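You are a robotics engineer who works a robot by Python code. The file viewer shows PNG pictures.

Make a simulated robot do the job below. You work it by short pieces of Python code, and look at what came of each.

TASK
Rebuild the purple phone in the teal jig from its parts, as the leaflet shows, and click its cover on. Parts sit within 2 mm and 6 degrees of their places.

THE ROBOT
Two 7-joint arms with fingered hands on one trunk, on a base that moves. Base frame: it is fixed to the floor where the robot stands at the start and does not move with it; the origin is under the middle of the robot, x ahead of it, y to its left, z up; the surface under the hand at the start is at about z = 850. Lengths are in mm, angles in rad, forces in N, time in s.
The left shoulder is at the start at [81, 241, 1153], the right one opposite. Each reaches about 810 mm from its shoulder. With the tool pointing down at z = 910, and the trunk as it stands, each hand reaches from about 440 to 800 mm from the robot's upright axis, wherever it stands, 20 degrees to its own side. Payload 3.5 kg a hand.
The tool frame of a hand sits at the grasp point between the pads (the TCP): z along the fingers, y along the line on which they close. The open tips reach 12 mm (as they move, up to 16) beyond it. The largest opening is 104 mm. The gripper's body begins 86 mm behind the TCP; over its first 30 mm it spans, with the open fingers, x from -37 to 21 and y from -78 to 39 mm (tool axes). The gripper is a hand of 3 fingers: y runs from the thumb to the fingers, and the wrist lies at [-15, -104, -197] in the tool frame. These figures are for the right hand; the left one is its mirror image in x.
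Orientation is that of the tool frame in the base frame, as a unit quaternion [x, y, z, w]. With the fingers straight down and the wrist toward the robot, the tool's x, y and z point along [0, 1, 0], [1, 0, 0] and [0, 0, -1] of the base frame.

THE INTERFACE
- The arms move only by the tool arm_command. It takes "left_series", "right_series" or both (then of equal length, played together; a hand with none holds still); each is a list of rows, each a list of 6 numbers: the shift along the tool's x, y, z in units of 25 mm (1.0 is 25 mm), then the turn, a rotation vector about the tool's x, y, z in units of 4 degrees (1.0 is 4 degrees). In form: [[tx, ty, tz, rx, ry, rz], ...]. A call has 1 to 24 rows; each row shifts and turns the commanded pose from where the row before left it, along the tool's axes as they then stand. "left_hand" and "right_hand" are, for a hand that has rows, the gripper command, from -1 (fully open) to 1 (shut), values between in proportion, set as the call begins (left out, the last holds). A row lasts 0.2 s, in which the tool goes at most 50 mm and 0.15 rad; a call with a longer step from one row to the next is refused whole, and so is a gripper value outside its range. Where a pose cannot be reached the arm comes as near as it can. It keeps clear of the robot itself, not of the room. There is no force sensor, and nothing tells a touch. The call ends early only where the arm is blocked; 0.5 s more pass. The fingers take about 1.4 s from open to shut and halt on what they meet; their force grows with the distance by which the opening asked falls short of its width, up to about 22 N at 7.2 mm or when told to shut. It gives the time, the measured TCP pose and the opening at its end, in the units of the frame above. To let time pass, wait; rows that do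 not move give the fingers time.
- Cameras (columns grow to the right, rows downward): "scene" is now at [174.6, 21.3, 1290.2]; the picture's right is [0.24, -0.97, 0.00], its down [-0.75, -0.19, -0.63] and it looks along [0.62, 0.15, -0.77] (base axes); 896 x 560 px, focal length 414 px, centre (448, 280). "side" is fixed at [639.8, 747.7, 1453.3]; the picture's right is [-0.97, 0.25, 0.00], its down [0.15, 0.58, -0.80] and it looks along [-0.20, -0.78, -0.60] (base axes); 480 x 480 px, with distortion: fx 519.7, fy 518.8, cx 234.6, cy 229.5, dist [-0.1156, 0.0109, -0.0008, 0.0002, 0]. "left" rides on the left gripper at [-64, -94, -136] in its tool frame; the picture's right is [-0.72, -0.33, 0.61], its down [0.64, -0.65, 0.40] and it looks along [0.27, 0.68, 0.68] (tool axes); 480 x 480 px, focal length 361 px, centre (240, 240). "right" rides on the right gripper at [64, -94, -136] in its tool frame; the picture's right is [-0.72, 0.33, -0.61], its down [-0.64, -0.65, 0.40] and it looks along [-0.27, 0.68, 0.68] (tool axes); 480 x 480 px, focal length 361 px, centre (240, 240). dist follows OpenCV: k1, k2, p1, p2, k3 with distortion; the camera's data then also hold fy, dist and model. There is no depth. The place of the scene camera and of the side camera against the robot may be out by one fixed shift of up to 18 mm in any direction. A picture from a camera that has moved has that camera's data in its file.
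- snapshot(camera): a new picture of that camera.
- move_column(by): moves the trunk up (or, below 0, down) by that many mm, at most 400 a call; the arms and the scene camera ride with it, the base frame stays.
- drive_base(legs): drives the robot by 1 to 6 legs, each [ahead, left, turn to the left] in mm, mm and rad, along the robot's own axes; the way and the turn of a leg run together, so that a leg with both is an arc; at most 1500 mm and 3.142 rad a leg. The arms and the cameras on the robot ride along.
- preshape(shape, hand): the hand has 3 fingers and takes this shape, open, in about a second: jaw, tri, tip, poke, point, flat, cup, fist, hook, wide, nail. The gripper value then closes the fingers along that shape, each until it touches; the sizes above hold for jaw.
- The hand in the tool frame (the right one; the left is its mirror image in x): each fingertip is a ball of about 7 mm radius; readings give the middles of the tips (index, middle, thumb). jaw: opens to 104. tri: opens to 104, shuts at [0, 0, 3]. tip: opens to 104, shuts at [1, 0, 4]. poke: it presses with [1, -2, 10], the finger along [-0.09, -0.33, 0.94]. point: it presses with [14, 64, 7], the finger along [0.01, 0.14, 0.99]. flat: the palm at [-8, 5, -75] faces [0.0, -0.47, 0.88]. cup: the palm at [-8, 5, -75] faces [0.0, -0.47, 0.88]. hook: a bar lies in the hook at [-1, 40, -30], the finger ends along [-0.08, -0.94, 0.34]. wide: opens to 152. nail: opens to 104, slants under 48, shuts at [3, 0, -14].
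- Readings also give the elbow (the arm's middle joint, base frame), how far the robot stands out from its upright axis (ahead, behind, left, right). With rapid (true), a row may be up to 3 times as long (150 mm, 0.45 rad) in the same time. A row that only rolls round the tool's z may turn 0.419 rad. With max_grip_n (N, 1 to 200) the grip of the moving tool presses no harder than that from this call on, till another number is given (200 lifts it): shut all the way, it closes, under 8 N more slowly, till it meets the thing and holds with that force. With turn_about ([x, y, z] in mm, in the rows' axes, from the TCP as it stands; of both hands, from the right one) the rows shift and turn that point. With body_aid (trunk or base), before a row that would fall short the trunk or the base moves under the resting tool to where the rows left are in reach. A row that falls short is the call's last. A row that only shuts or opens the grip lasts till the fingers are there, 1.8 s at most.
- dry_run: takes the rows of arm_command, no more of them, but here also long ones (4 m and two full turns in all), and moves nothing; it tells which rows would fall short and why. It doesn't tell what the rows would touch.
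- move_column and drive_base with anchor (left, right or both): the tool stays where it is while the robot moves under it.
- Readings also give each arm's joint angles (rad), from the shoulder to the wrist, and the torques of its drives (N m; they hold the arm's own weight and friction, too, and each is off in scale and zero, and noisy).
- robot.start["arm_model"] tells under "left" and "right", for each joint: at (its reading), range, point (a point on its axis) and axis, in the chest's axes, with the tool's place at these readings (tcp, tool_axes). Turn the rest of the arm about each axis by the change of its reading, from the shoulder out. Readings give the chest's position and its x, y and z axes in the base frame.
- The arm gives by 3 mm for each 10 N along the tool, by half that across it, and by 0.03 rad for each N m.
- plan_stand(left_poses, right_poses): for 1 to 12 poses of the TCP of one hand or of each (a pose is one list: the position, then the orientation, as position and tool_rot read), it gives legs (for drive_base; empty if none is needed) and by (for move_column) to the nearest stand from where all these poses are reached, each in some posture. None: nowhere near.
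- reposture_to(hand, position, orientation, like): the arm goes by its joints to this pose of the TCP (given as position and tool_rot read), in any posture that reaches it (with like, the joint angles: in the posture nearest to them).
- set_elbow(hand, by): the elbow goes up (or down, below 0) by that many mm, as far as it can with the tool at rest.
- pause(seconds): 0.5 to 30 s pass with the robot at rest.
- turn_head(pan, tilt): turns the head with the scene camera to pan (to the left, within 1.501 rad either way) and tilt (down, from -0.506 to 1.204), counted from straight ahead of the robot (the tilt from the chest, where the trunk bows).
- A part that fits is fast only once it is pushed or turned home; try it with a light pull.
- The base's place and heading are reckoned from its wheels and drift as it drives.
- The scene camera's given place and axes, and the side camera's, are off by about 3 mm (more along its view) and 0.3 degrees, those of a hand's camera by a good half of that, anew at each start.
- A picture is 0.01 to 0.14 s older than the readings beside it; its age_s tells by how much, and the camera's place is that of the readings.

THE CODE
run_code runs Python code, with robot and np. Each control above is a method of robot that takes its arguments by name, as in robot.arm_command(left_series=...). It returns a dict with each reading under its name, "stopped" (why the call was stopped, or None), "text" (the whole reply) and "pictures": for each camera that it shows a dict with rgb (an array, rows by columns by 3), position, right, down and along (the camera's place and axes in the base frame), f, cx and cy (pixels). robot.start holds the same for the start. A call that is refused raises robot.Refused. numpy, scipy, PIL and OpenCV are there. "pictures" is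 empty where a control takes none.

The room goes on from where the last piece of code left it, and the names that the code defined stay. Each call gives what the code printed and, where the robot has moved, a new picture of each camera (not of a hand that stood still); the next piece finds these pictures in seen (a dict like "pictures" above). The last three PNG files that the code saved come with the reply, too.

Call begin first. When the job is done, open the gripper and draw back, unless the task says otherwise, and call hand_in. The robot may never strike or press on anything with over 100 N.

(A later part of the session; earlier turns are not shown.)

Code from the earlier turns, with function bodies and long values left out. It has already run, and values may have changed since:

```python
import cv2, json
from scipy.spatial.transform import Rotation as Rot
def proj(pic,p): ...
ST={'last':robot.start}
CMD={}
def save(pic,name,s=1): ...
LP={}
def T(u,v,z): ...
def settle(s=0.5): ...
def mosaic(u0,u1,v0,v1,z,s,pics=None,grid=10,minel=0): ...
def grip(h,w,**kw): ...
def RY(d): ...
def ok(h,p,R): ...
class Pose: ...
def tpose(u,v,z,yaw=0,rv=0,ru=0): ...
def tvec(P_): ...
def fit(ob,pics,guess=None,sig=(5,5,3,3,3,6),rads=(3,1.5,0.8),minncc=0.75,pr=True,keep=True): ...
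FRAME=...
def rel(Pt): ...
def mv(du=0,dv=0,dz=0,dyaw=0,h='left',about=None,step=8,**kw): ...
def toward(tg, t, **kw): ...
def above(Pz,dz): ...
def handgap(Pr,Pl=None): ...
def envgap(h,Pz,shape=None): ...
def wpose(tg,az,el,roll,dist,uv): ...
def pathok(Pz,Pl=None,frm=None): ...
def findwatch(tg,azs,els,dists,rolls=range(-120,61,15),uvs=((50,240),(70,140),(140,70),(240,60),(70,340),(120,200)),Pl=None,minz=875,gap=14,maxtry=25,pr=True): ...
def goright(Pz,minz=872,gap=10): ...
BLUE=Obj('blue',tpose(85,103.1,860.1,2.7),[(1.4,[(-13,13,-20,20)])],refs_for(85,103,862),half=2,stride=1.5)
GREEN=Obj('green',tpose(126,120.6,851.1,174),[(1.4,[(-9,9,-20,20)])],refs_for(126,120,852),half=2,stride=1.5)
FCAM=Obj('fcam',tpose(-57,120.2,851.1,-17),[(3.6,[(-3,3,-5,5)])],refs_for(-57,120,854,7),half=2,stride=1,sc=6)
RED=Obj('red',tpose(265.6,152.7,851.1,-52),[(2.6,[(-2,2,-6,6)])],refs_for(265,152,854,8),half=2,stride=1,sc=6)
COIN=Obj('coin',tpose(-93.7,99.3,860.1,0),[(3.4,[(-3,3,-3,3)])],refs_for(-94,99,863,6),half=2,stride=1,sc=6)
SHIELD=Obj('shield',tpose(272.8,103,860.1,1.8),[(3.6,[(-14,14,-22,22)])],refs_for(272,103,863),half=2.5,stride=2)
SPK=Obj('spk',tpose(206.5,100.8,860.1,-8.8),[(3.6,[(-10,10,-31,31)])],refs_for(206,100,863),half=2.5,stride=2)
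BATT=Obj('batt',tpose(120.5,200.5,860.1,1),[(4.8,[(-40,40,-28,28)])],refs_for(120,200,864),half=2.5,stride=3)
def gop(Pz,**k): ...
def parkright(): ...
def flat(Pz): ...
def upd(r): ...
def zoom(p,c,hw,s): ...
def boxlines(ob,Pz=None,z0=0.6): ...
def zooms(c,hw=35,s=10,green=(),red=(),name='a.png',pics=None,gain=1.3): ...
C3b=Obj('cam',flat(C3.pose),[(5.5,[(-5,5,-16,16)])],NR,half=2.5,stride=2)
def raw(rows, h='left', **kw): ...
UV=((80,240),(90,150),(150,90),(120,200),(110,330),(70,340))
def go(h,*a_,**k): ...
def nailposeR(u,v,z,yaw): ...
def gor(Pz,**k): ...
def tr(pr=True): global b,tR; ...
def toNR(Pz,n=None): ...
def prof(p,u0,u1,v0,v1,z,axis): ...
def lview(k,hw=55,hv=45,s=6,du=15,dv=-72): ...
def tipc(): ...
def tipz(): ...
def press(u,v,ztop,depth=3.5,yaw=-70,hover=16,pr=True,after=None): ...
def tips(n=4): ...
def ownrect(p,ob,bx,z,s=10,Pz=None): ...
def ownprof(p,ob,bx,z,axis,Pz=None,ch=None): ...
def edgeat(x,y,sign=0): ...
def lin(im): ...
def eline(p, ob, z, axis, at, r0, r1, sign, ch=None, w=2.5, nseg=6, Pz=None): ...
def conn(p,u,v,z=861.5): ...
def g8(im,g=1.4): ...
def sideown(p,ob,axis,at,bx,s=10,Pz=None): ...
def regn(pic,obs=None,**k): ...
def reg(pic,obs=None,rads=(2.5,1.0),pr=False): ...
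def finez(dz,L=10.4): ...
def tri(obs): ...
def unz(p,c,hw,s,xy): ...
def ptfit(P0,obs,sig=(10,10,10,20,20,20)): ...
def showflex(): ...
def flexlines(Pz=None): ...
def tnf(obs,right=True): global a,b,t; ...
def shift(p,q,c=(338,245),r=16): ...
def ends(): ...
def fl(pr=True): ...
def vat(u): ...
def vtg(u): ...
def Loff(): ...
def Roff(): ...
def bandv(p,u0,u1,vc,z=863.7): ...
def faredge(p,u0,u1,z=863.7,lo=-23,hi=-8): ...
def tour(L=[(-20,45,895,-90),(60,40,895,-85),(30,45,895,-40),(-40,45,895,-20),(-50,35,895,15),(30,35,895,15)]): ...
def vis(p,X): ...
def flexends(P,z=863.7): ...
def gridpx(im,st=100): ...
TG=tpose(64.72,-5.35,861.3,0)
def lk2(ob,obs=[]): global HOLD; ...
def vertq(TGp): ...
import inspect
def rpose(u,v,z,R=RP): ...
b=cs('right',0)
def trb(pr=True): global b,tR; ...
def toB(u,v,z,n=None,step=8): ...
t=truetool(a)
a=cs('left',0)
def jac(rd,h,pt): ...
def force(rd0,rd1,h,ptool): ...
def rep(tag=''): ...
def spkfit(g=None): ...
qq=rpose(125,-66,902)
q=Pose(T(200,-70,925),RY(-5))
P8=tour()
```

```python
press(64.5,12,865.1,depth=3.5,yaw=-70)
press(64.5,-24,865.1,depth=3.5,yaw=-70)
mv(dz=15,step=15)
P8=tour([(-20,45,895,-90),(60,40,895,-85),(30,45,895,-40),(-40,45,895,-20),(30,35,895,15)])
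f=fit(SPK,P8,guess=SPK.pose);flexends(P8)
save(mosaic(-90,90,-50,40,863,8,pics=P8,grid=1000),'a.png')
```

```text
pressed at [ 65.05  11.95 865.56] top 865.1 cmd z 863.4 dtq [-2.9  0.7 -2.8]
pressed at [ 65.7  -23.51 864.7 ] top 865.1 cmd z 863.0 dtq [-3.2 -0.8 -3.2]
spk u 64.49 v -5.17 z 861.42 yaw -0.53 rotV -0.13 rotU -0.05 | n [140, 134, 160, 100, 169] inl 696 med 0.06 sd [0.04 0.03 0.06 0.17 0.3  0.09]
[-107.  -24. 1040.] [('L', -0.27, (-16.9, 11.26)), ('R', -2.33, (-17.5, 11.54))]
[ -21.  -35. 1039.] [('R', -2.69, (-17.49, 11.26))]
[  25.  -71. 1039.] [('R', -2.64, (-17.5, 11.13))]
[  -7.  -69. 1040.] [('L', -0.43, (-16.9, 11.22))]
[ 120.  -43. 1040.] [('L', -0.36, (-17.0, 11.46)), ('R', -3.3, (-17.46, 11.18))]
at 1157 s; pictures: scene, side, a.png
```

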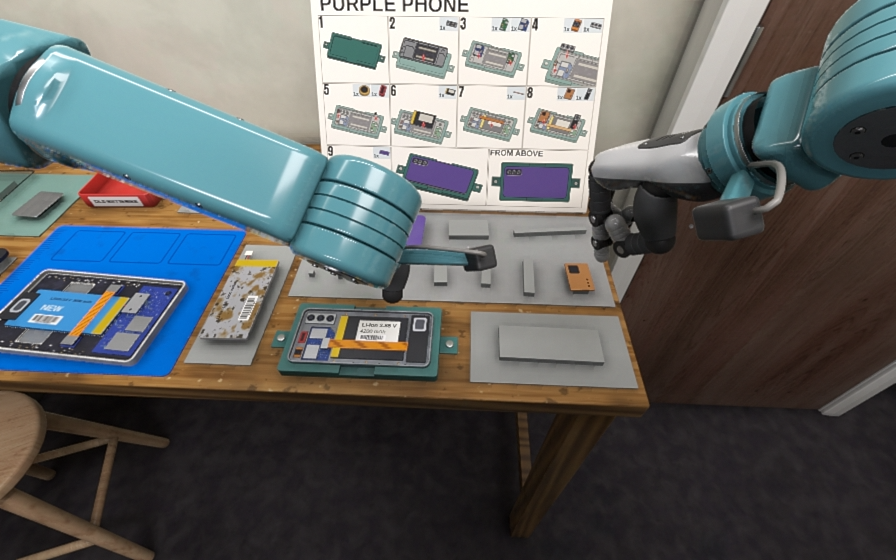

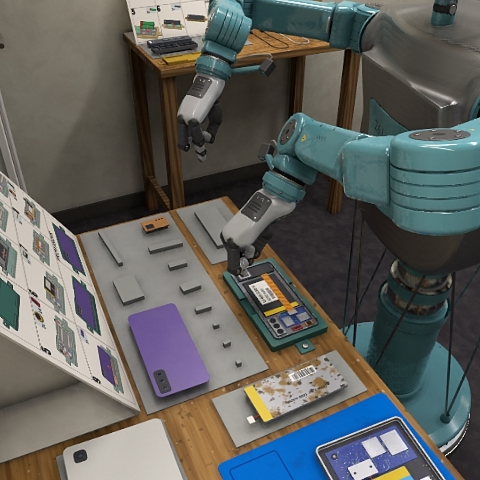

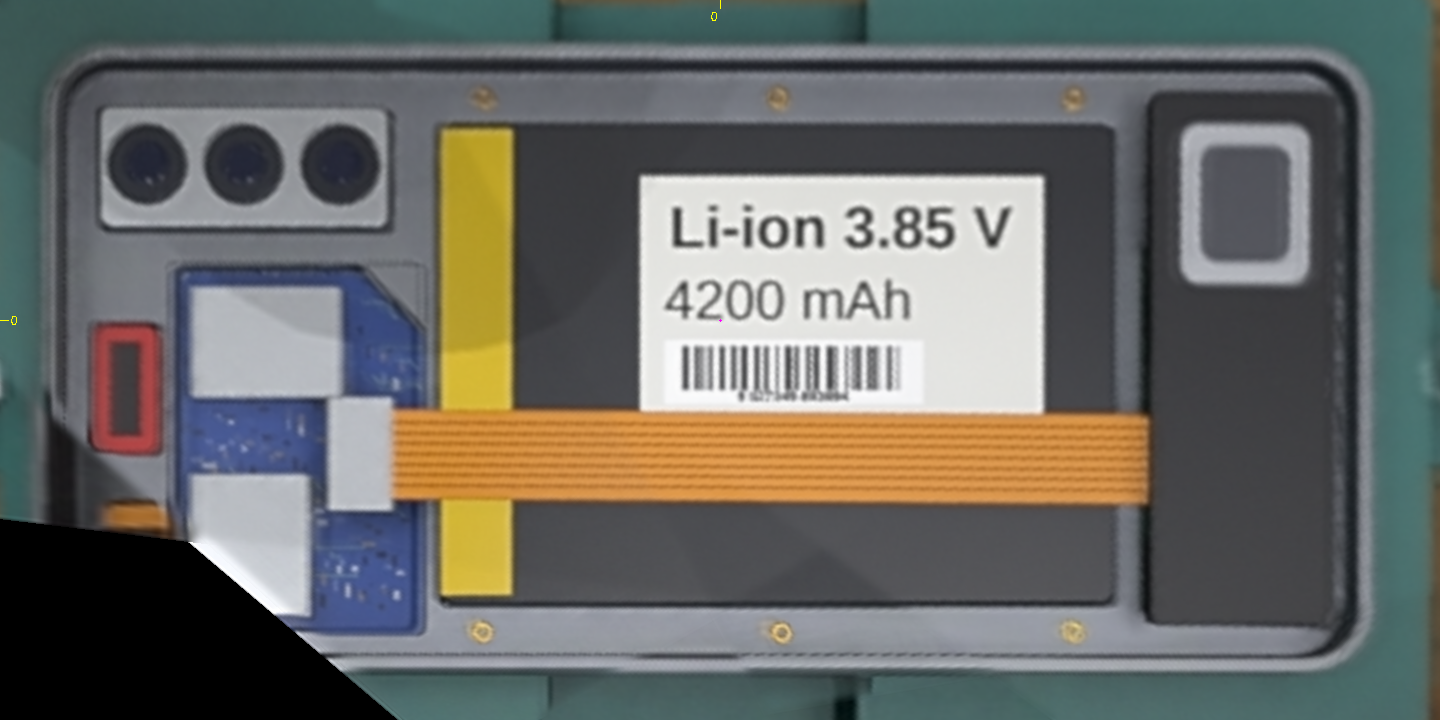

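```python
print(list(LP.keys()) if isinstance(LP,dict) else len(LP))
try:
    save(np.hstack([lview(8,s=8),lview(9,s=8)]),'a.png')
except Exception as e:
    print(e)
print(tvec(SHIELD.pose),SHIELD.size,len(SHIELD.refs))
ims=[]
for p in SHIELD.refs[:12]:
    try:
        im,M=zoom(p,np.array([0,0,2.]),55,4);ims.append(im)
    except Exception as e: print(e)
print(len(ims),ims[0].shape)
while len(ims)%4: ims.append(ims[0]*0)
save(np.vstack([np.hstack(ims[i:i+4]) for i in range(0,len(ims),4)]),'b.png')
```

```text
[2, 3, 8, 7, 6, 5, 9, 4]
[272.92 103.3  860.1    2.04   0.     0.  ] (31.7, 47.1, 3.7) 14
12 (440, 440, 3)
at 1157 s; pictures: a.png, b.png
```

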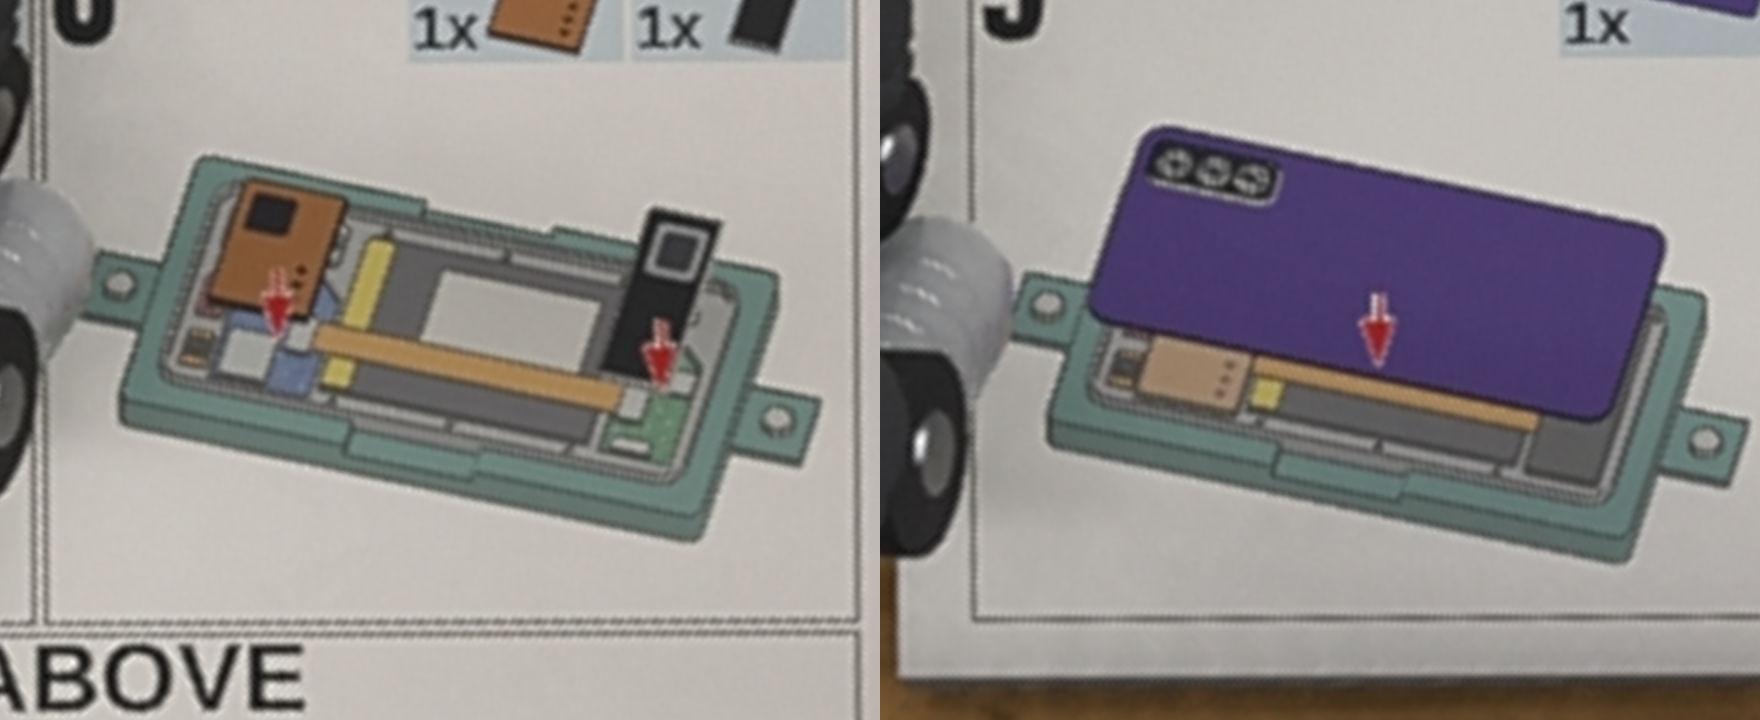

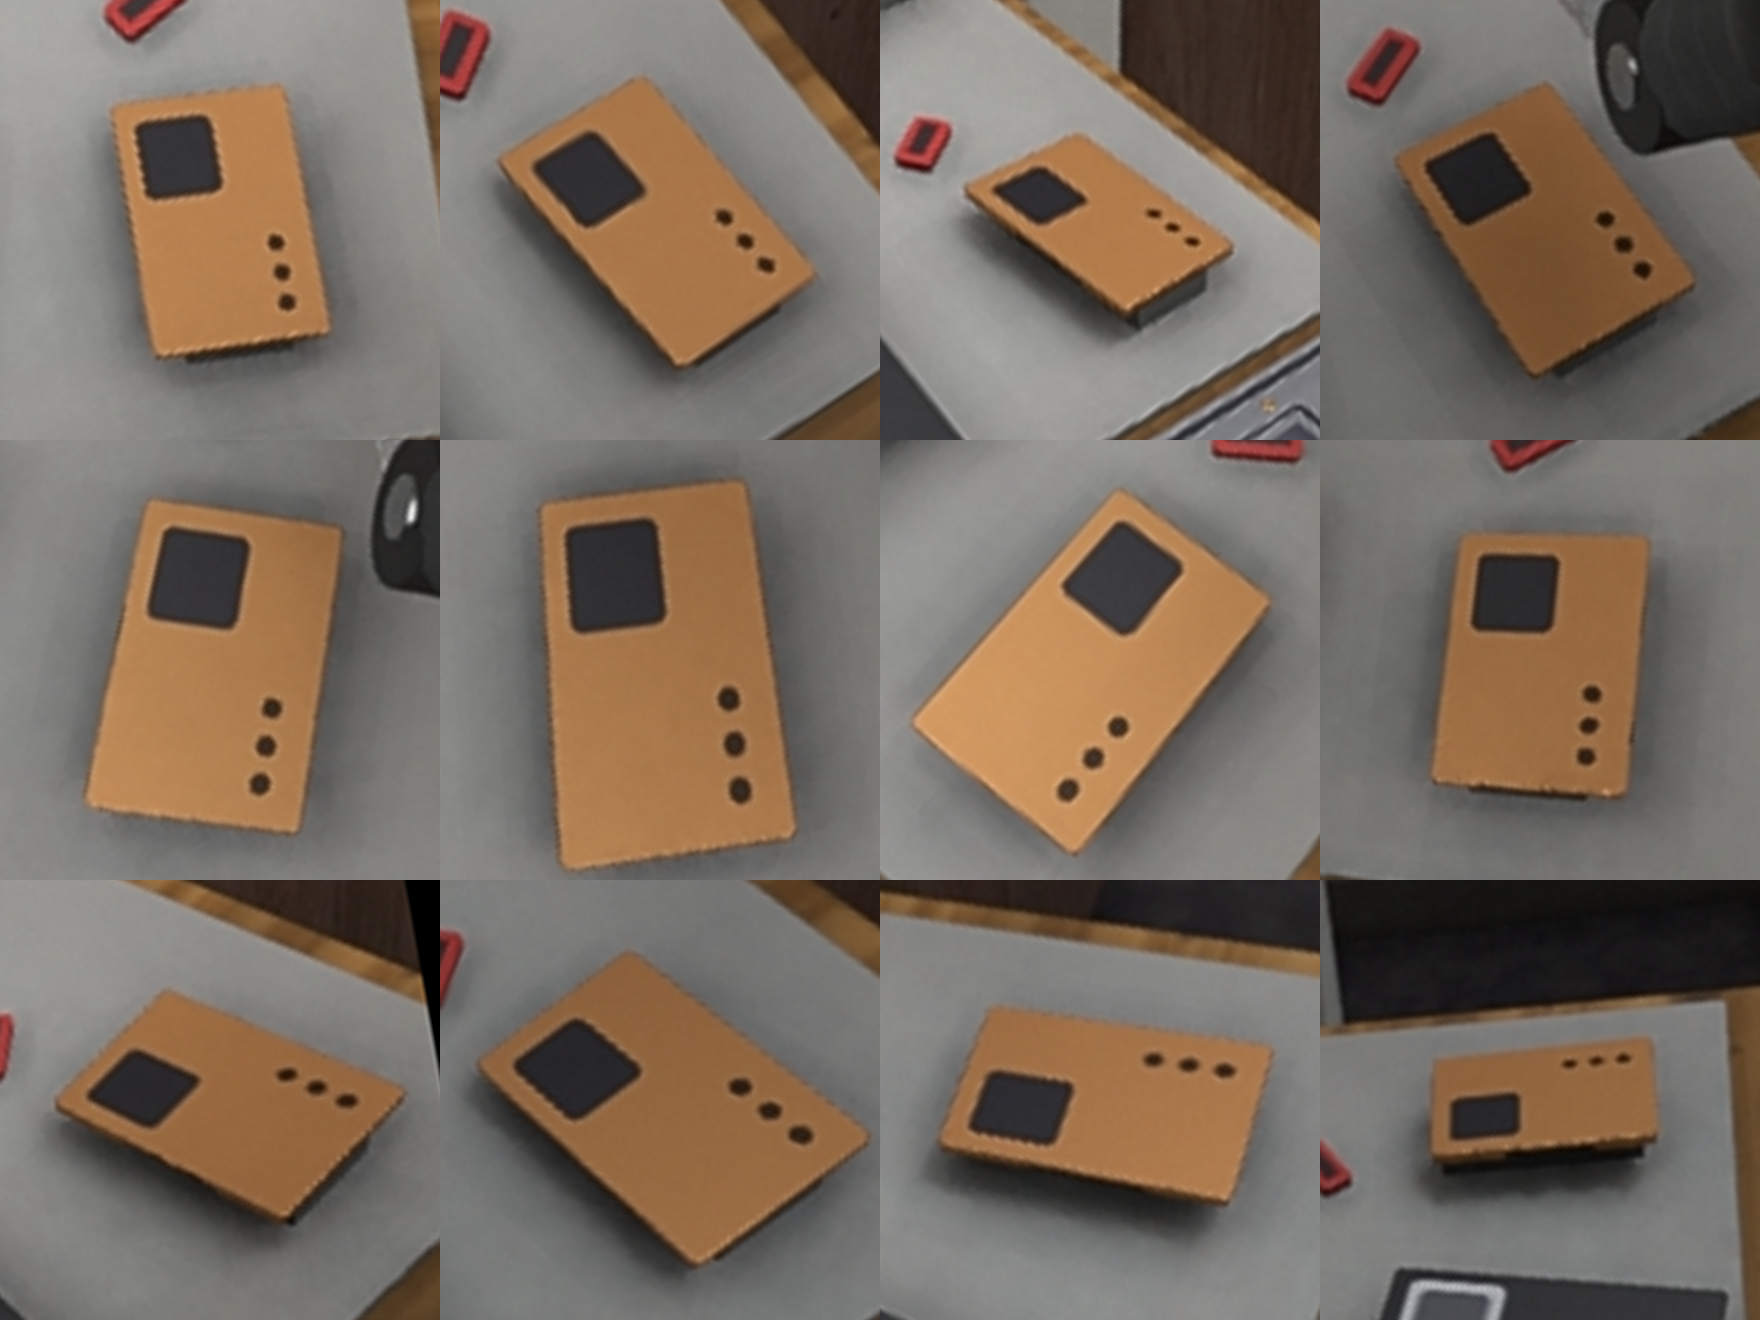

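```python
SH0=SHIELD.pose
TGS=tpose(-52.84,-15.78,861.3,0)
def jawpose(Pz,ov=-3,zt=5.5,top=3.7,dyaw=-90,ou=0):
    R=RY(tvec(Pz)[3]+dyaw)
    return Pose(Pz([ou,ov,top])-R.apply([0,0,zt]),R)
G=jawpose(SH0)
print(rel(G),rel(Pose(*CMD['left'])))
for dz in (0,20,50): print(dz,ok('left',G.p+[0,0,dz],G.R), 'gap',handgap(Pose(*CMD['right']),above(G,dz)))
Gt=jawpose(TGS);print(rel(Gt),ok('left',Gt.p,Gt.R))
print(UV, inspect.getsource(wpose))
print(ST['last']['trunk travel left (down, up)'],ST['last']['stands out'])
```

```text
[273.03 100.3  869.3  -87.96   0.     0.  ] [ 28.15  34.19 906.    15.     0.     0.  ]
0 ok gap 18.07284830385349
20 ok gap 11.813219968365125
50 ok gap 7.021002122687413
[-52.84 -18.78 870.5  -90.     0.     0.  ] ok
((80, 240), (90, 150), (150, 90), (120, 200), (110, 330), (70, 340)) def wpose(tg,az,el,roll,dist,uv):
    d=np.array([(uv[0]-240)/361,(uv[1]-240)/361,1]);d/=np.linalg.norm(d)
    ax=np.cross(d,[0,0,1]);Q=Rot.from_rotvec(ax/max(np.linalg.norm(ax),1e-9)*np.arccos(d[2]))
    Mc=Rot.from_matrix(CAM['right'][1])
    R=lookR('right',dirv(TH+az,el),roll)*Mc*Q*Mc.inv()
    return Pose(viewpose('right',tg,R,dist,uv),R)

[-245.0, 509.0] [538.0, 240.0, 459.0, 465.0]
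at 1157 s; pictures: scene, side
```

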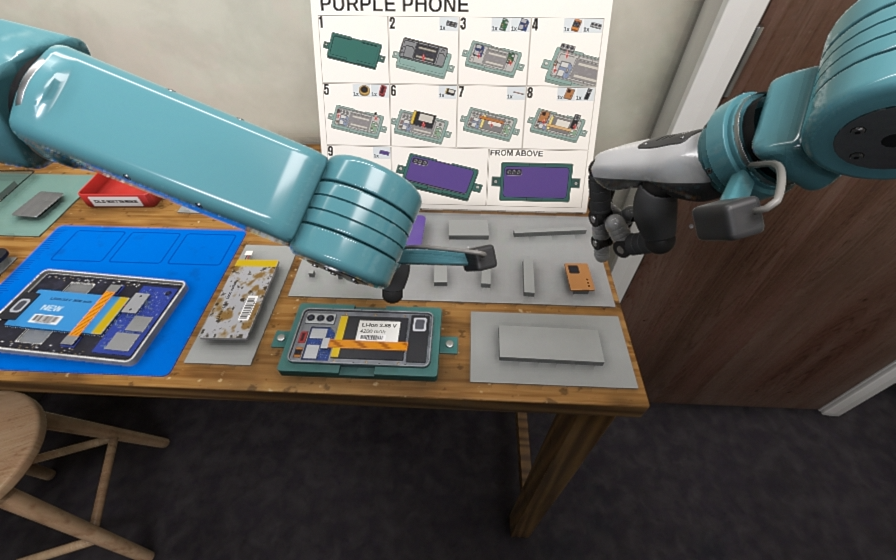

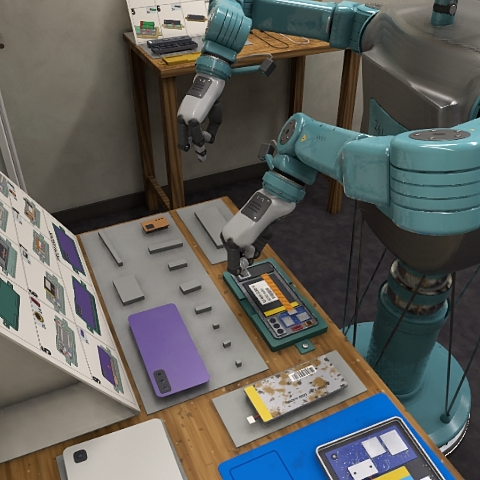

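```python
mv(dz=30,step=15)
r=upd(robot.preshape(shape='jaw',hand='left'));grip('left',44,max_grip_n=20);settle(0.5)
print(ST['last']['left_fingertips'],ST['last']['left_grip_width'])
W=findwatch(SH0([0,0,4]),[0,10,-10,20],[20,25,30],[190,210,230,260],uvs=UV,Pl=[G,above(G,20),above(G,55)],minz=888,gap=20)
print(goright(W))
q=above(G,45)
# way of the left hand against the right one
p0,Ra=CMD['left'];dr=(Ra.inv()*q.R).as_rotvec()
print([round(handgap(Pose(*CMD['right']),Pose(p0+(q.p-p0)*s,Ra*Rot.from_rotvec(dr*s)))) for s in np.linspace(0,1,9)])
print([np.round(envgap('left',Pose(p0+(q.p-p0)*s,Ra*Rot.from_rotvec(dr*s)))) for s in np.linspace(0,1,5)])
```

```text
[[-6.3, 28.4, 4.3], [11.7, 30.6, 3.7], [0.3, -29.7, 3.0]] 44.3
view (0, 20, -60, 230, (120, 200)) [340.68  42.97 901.01] gap 22
True
[165, 152, 142, 137, 120, 88, 60, 39, 29]
[array([188., 940.]), array([171., 935.]), array([163., 929.]), array([161., 924.]), array([152., 918.])]
at 1163 s; pictures: scene, right, left, side
```

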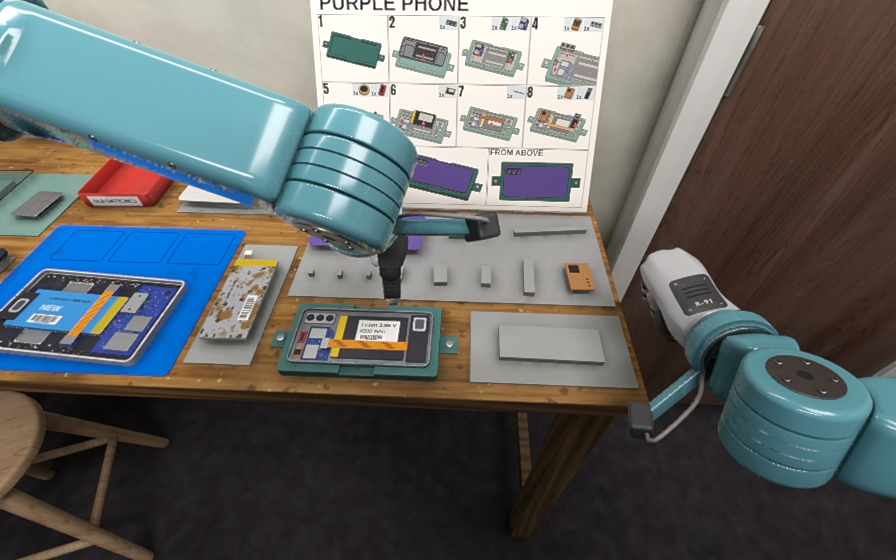

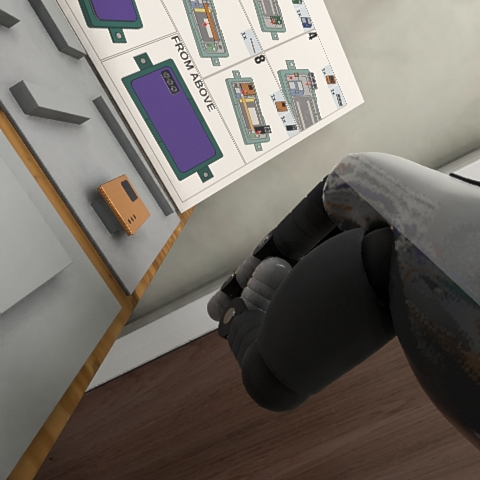

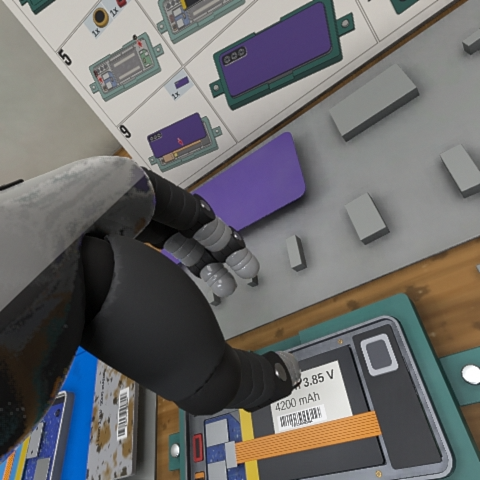

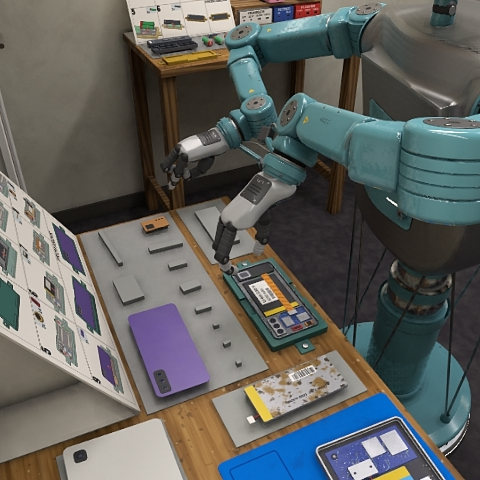

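```python
q=above(G,45);assert ok('left',q.p,q.R)=='ok';gop(q)
tnf([]);f=fit(SHIELD,[a,b],guess=SH0);print(rel(t))
G=jawpose(flat(SHIELD.pose,860.1)) if False else G
toward(above(G,16),t,step=15)
tnf([SHIELD]) if False else tnf([])
f=fit(SHIELD,[a,b],guess=SH0);print(rel(t),rel(G))
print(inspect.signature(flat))
zooms(SH0([0,0,8]),hw=45,s=8,green=boxlines(SHIELD))
```

```text
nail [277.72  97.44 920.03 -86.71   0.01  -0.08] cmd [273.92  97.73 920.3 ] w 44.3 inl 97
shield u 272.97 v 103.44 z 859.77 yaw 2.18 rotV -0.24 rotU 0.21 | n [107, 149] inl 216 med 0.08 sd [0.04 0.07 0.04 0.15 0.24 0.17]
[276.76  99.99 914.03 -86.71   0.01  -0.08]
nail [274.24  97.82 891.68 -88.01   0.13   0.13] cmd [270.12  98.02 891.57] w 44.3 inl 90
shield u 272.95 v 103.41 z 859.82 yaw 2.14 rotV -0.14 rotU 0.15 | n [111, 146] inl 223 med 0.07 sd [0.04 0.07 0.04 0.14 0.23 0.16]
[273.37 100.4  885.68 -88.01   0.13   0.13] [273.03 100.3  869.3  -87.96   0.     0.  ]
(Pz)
at 1168 s; pictures: scene, left, side, a.png
```

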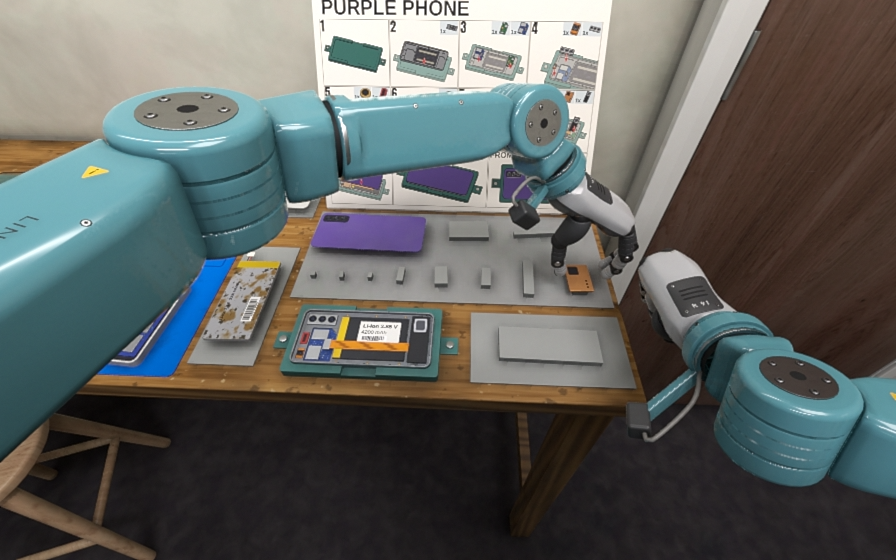

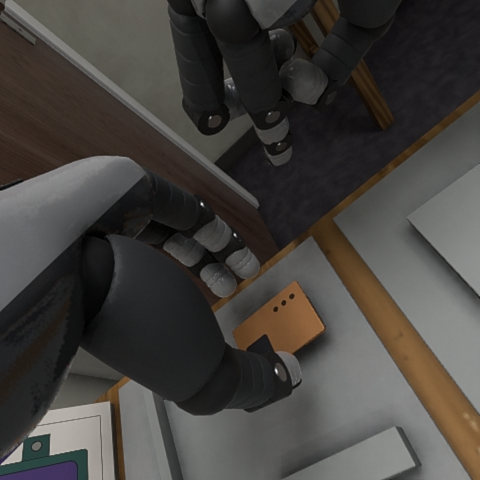

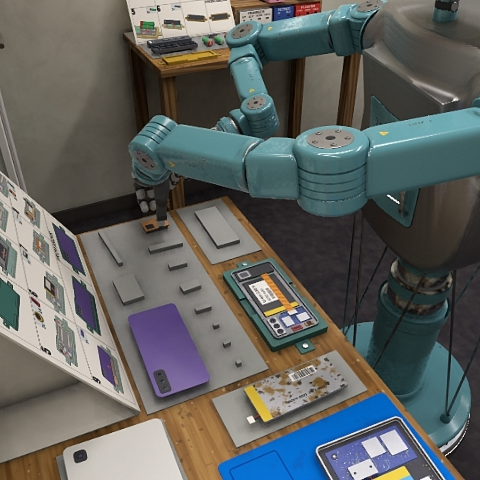

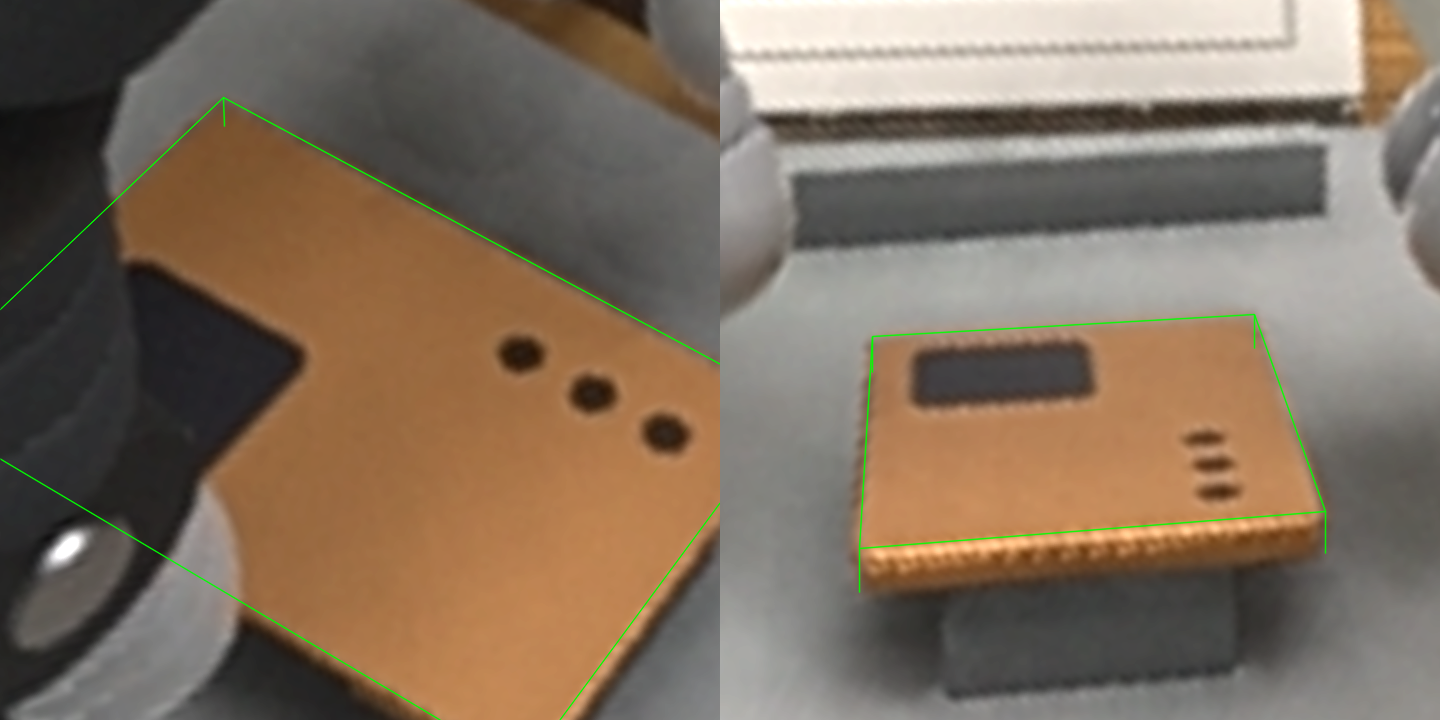

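```python
grip('left',31);print(np.round(tips(8),1))
tnf([])
def tipview(pics,c,hw=45,s=9,name='a.png',tp_=None,extra=()):
    ims=[]
    for p in pics:
        im,M=zoom(p,c,hw,s);im=np.ascontiguousarray((im*1.3).clip(0,255).astype(np.uint8))
        for l,col in extra:
            q=proj(p,l)@M[:,:2].T+M[:,2];cv2.line(im,*[tuple(np.round(x).astype(int)) for x in q],col,1,cv2.LINE_AA)
        ims.append(im)
    save(np.hstack(ims),name)
ex=[(t(np.array([[x,-35,z],[x,35,z]],float)),col) for x,z,col in((0,3.5,(0,255,0)),(0,10.5,(255,255,0)),(0,12.5,(255,0,0)))]
tipview((b,),t.p,hw=60,s=10,extra=ex)
```

```text
[ -6.   21.1   4.6  10.8  23.5   4.2   0.2 -23.3   2.6  29.4]
nail [273.99  98.51 890.76 -88.04   0.1    0.14] cmd [270.12  98.02 891.57] w 29.4 inl 78
at 1174 s; pictures: scene, left, side, a.png
```

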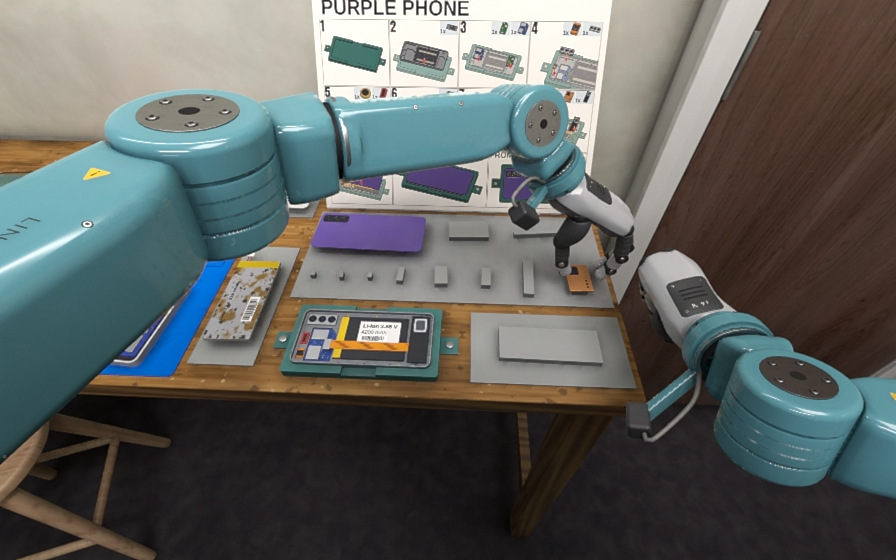

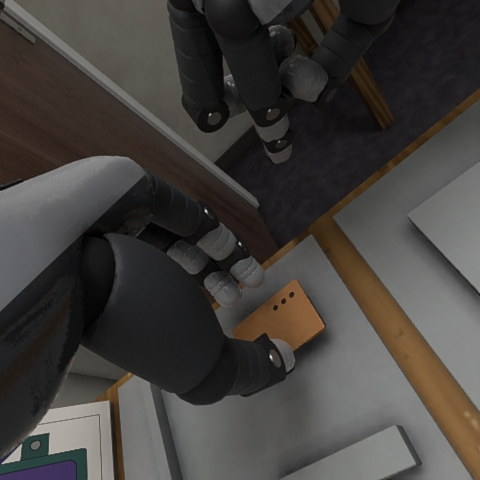

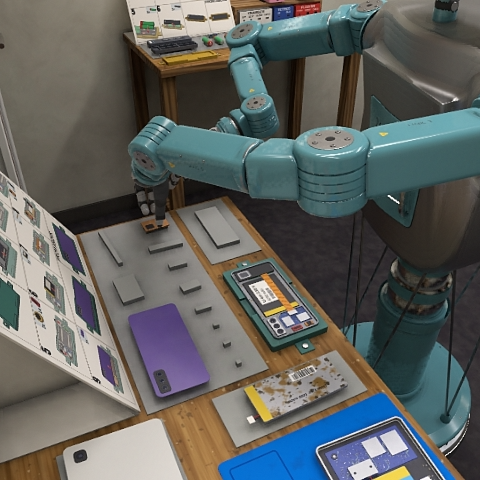

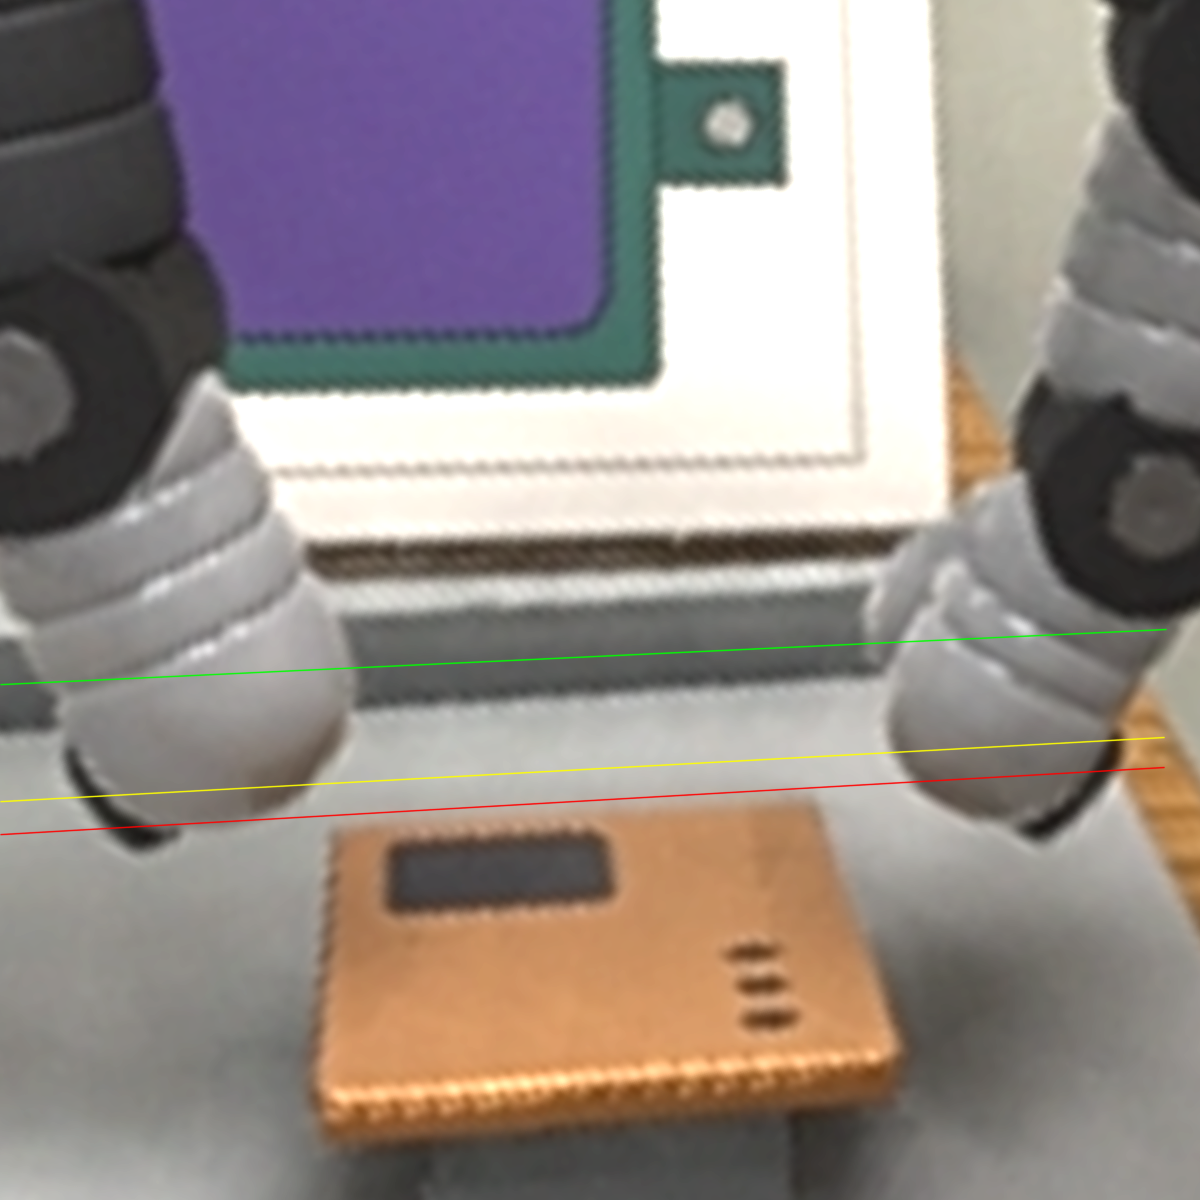

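```python
SH1=tpose(272.95,103.4,859.95,2.12)
Rg=RY(-87.9)*Rot.from_rotvec([np.radians(-1.5),0,0])
G=Pose(SH1([0,-3,3.7])-Rg.apply([0,-0.3,7.0]),Rg)
grip('left',40)
def tns(ob,g):
    # tool pose against the resting part itself
    global a,b,t
    ob.pose=g;tnf([ob]);print('   tool',rel(t),'want',rel(G),'own top in tool',np.round(t.inv()(g([0,-3,3.7])),2))
tns(SHIELD,SH1)
toward(above(G,5),t);tns(SHIELD,SH1)
toward(G,t,n=2);tns(SHIELD,SH1)
tipview((a,b),t.p,hw=60,s=7)
```

```text
nail [274.07  98.55 890.7  -88.02   0.11   0.13] cmd [270.12  98.02 891.57] w 37.3 inl 186
   tool [273.2  101.14 884.71 -88.02   0.11   0.13] want [273.18 100.41 870.66 -87.9    0.     1.5 ] own top in tool [-0.77 -0.21 21.06]
nail [273.73  97.54 882.26 -87.96   0.11   1.62] cmd [269.97  97.3  882.54] w 37.5 inl 175
   tool [273.01 100.13 876.24 -87.96   0.11   1.62] want [273.18 100.41 870.66 -87.9    0.     1.5 ] own top in tool [ 0.24 -0.3  12.59]
nail [273.75  97.58 876.49 -87.97   0.11   1.66] cmd [270.15  97.58 876.95] w 37.5 inl 177
   tool [273.03 100.17 870.48 -87.97   0.11   1.66] want [273.18 100.41 870.66 -87.9    0.     1.5 ] own top in tool [ 0.22 -0.16  6.82]
at 1178 s; pictures: scene, left, side, a.png
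```

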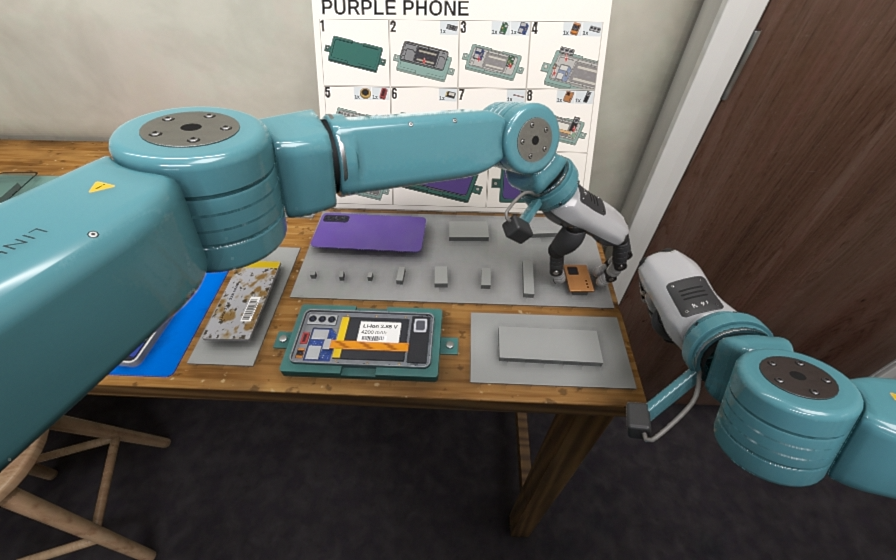

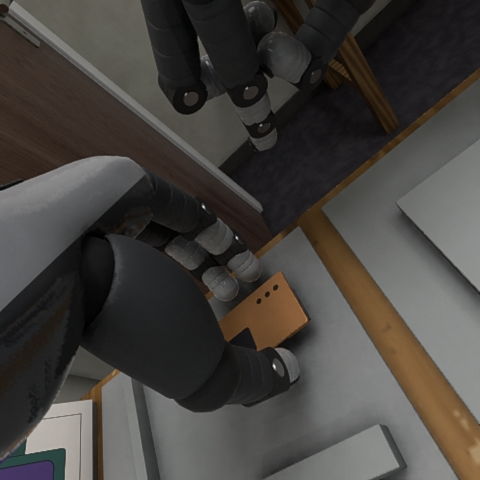

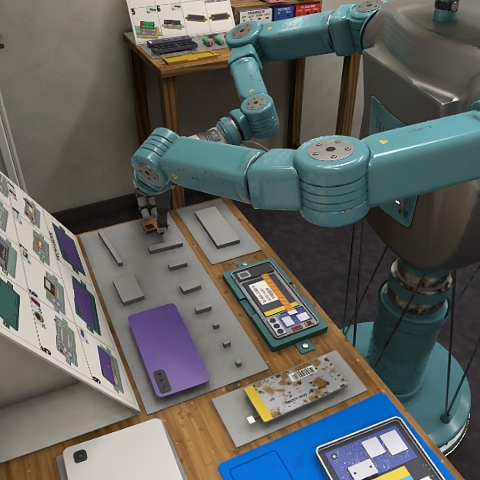

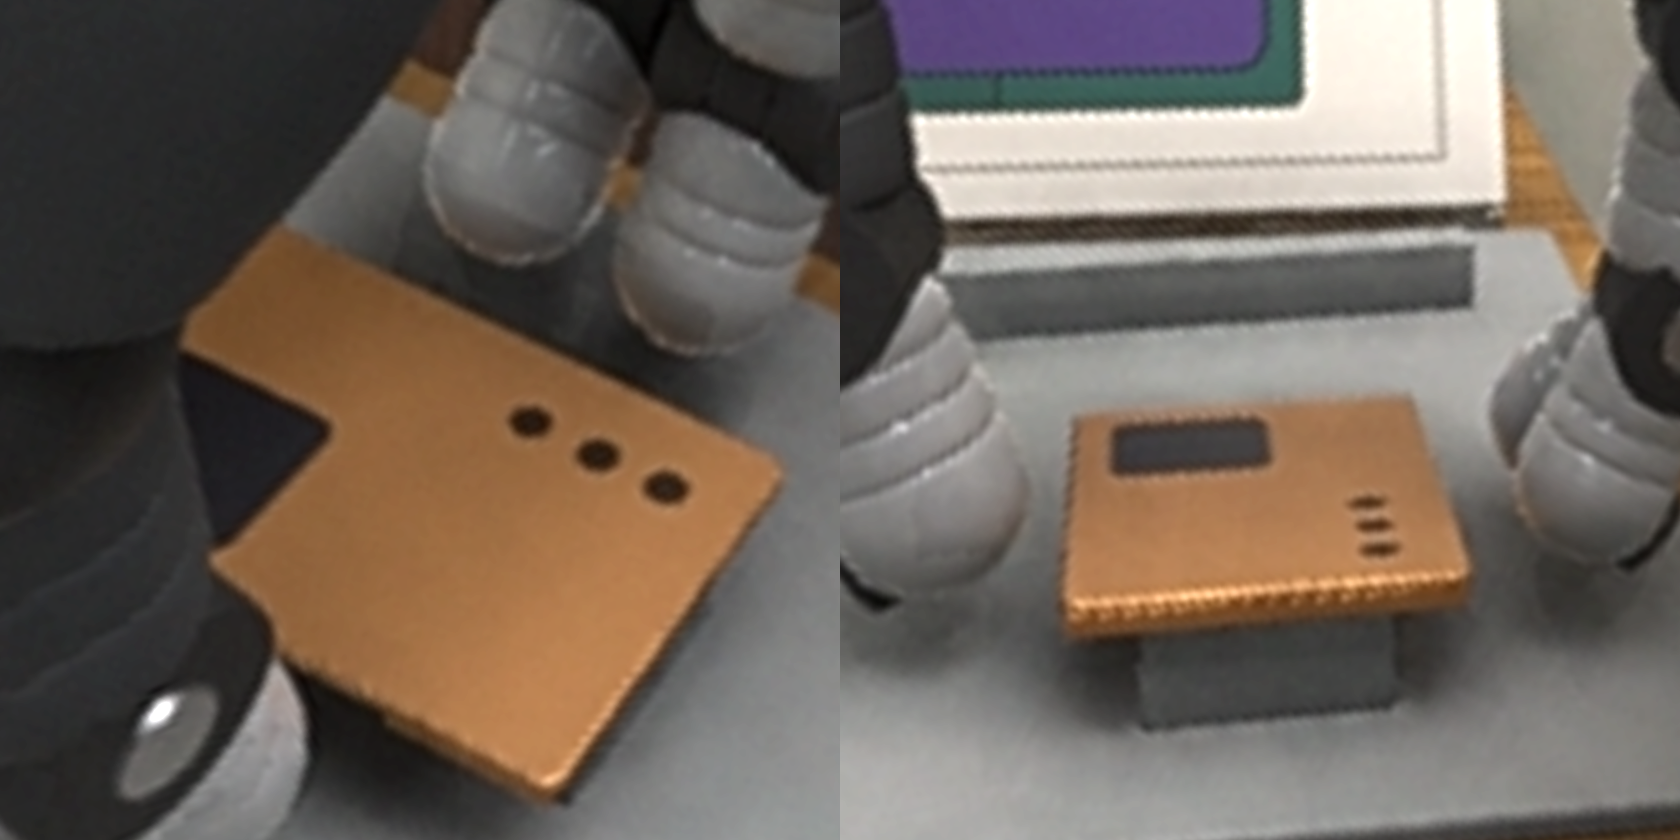

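```python
r=upd(robot.arm_command(left_series=[[0.]*6],left_hand=1.0,max_grip_n=5));settle(0.5)
print(ST['last']['left_grip_width'],ST['last']['left_fingertips'])
HOLD=t.inv()*SH1
lk2(SHIELD);print('top in tool',np.round(HOLD([0,-3,3.7]),2))
mv(dz=2.1,n=1)
lk2(SHIELD);print('top in tool',np.round(HOLD([0,-3,3.7]),2))
settle(6)
lk2(SHIELD);print('top in tool',np.round(HOLD([0,-3,3.7]),2),ST['last']['left_fingertips'])
tipview((a,b),t.p,hw=60,s=7)
```

```text
22.0 [[-6.1, 14.2, 4.1], [11.7, 19.2, 4.4], [0.6, -15.9, 2.4]]
nail [274.53  97.68 880.19 -87.96  -0.28   1.5 ] cmd [270.15  97.58 876.95] w 21.3 inl 77
shield u 274.70 v 103.16 z 859.93 yaw -0.52 rotV -1.02 rotU 0.24 | n [52, 14] inl 64 med 0.05 sd [0.15 0.18 0.28 0.84 0.77 0.43]
hold [ 2.97  0.64 14.24]
top in tool [-0.06  0.54 10.56]
nail [273.77  97.51 880.19 -87.94  -0.35   1.33] cmd [270.15  97.58 879.05] w 20.7 inl 76
shield u 273.79 v 102.85 z 859.84 yaw -0.46 rotV -0.40 rotU 0.30 | n [52, 67] inl 112 med 0.06 sd [0.06 0.1  0.06 0.19 0.46 0.21]
hold [ 2.87  0.54 14.32]
top in tool [-0.17  0.47 10.65]
nail [273.71  97.51 880.18 -87.94  -0.36   1.33] cmd [270.15  97.58 879.05] w 20.7 inl 78
shield u 273.75 v 102.86 z 859.83 yaw -0.47 rotV -0.37 rotU 0.28 | n [52, 68] inl 112 med 0.06 sd [0.06 0.1  0.06 0.19 0.46 0.21]
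hold [ 2.87  0.55 14.32]
top in tool [-0.17  0.48 10.65] [[-6.1, 14.2, 4.1], [11.7, 19.2, 4.4], [0.6, -15.9, 2.4]]
at 1187 s; pictures: scene, left, side, a.png
```

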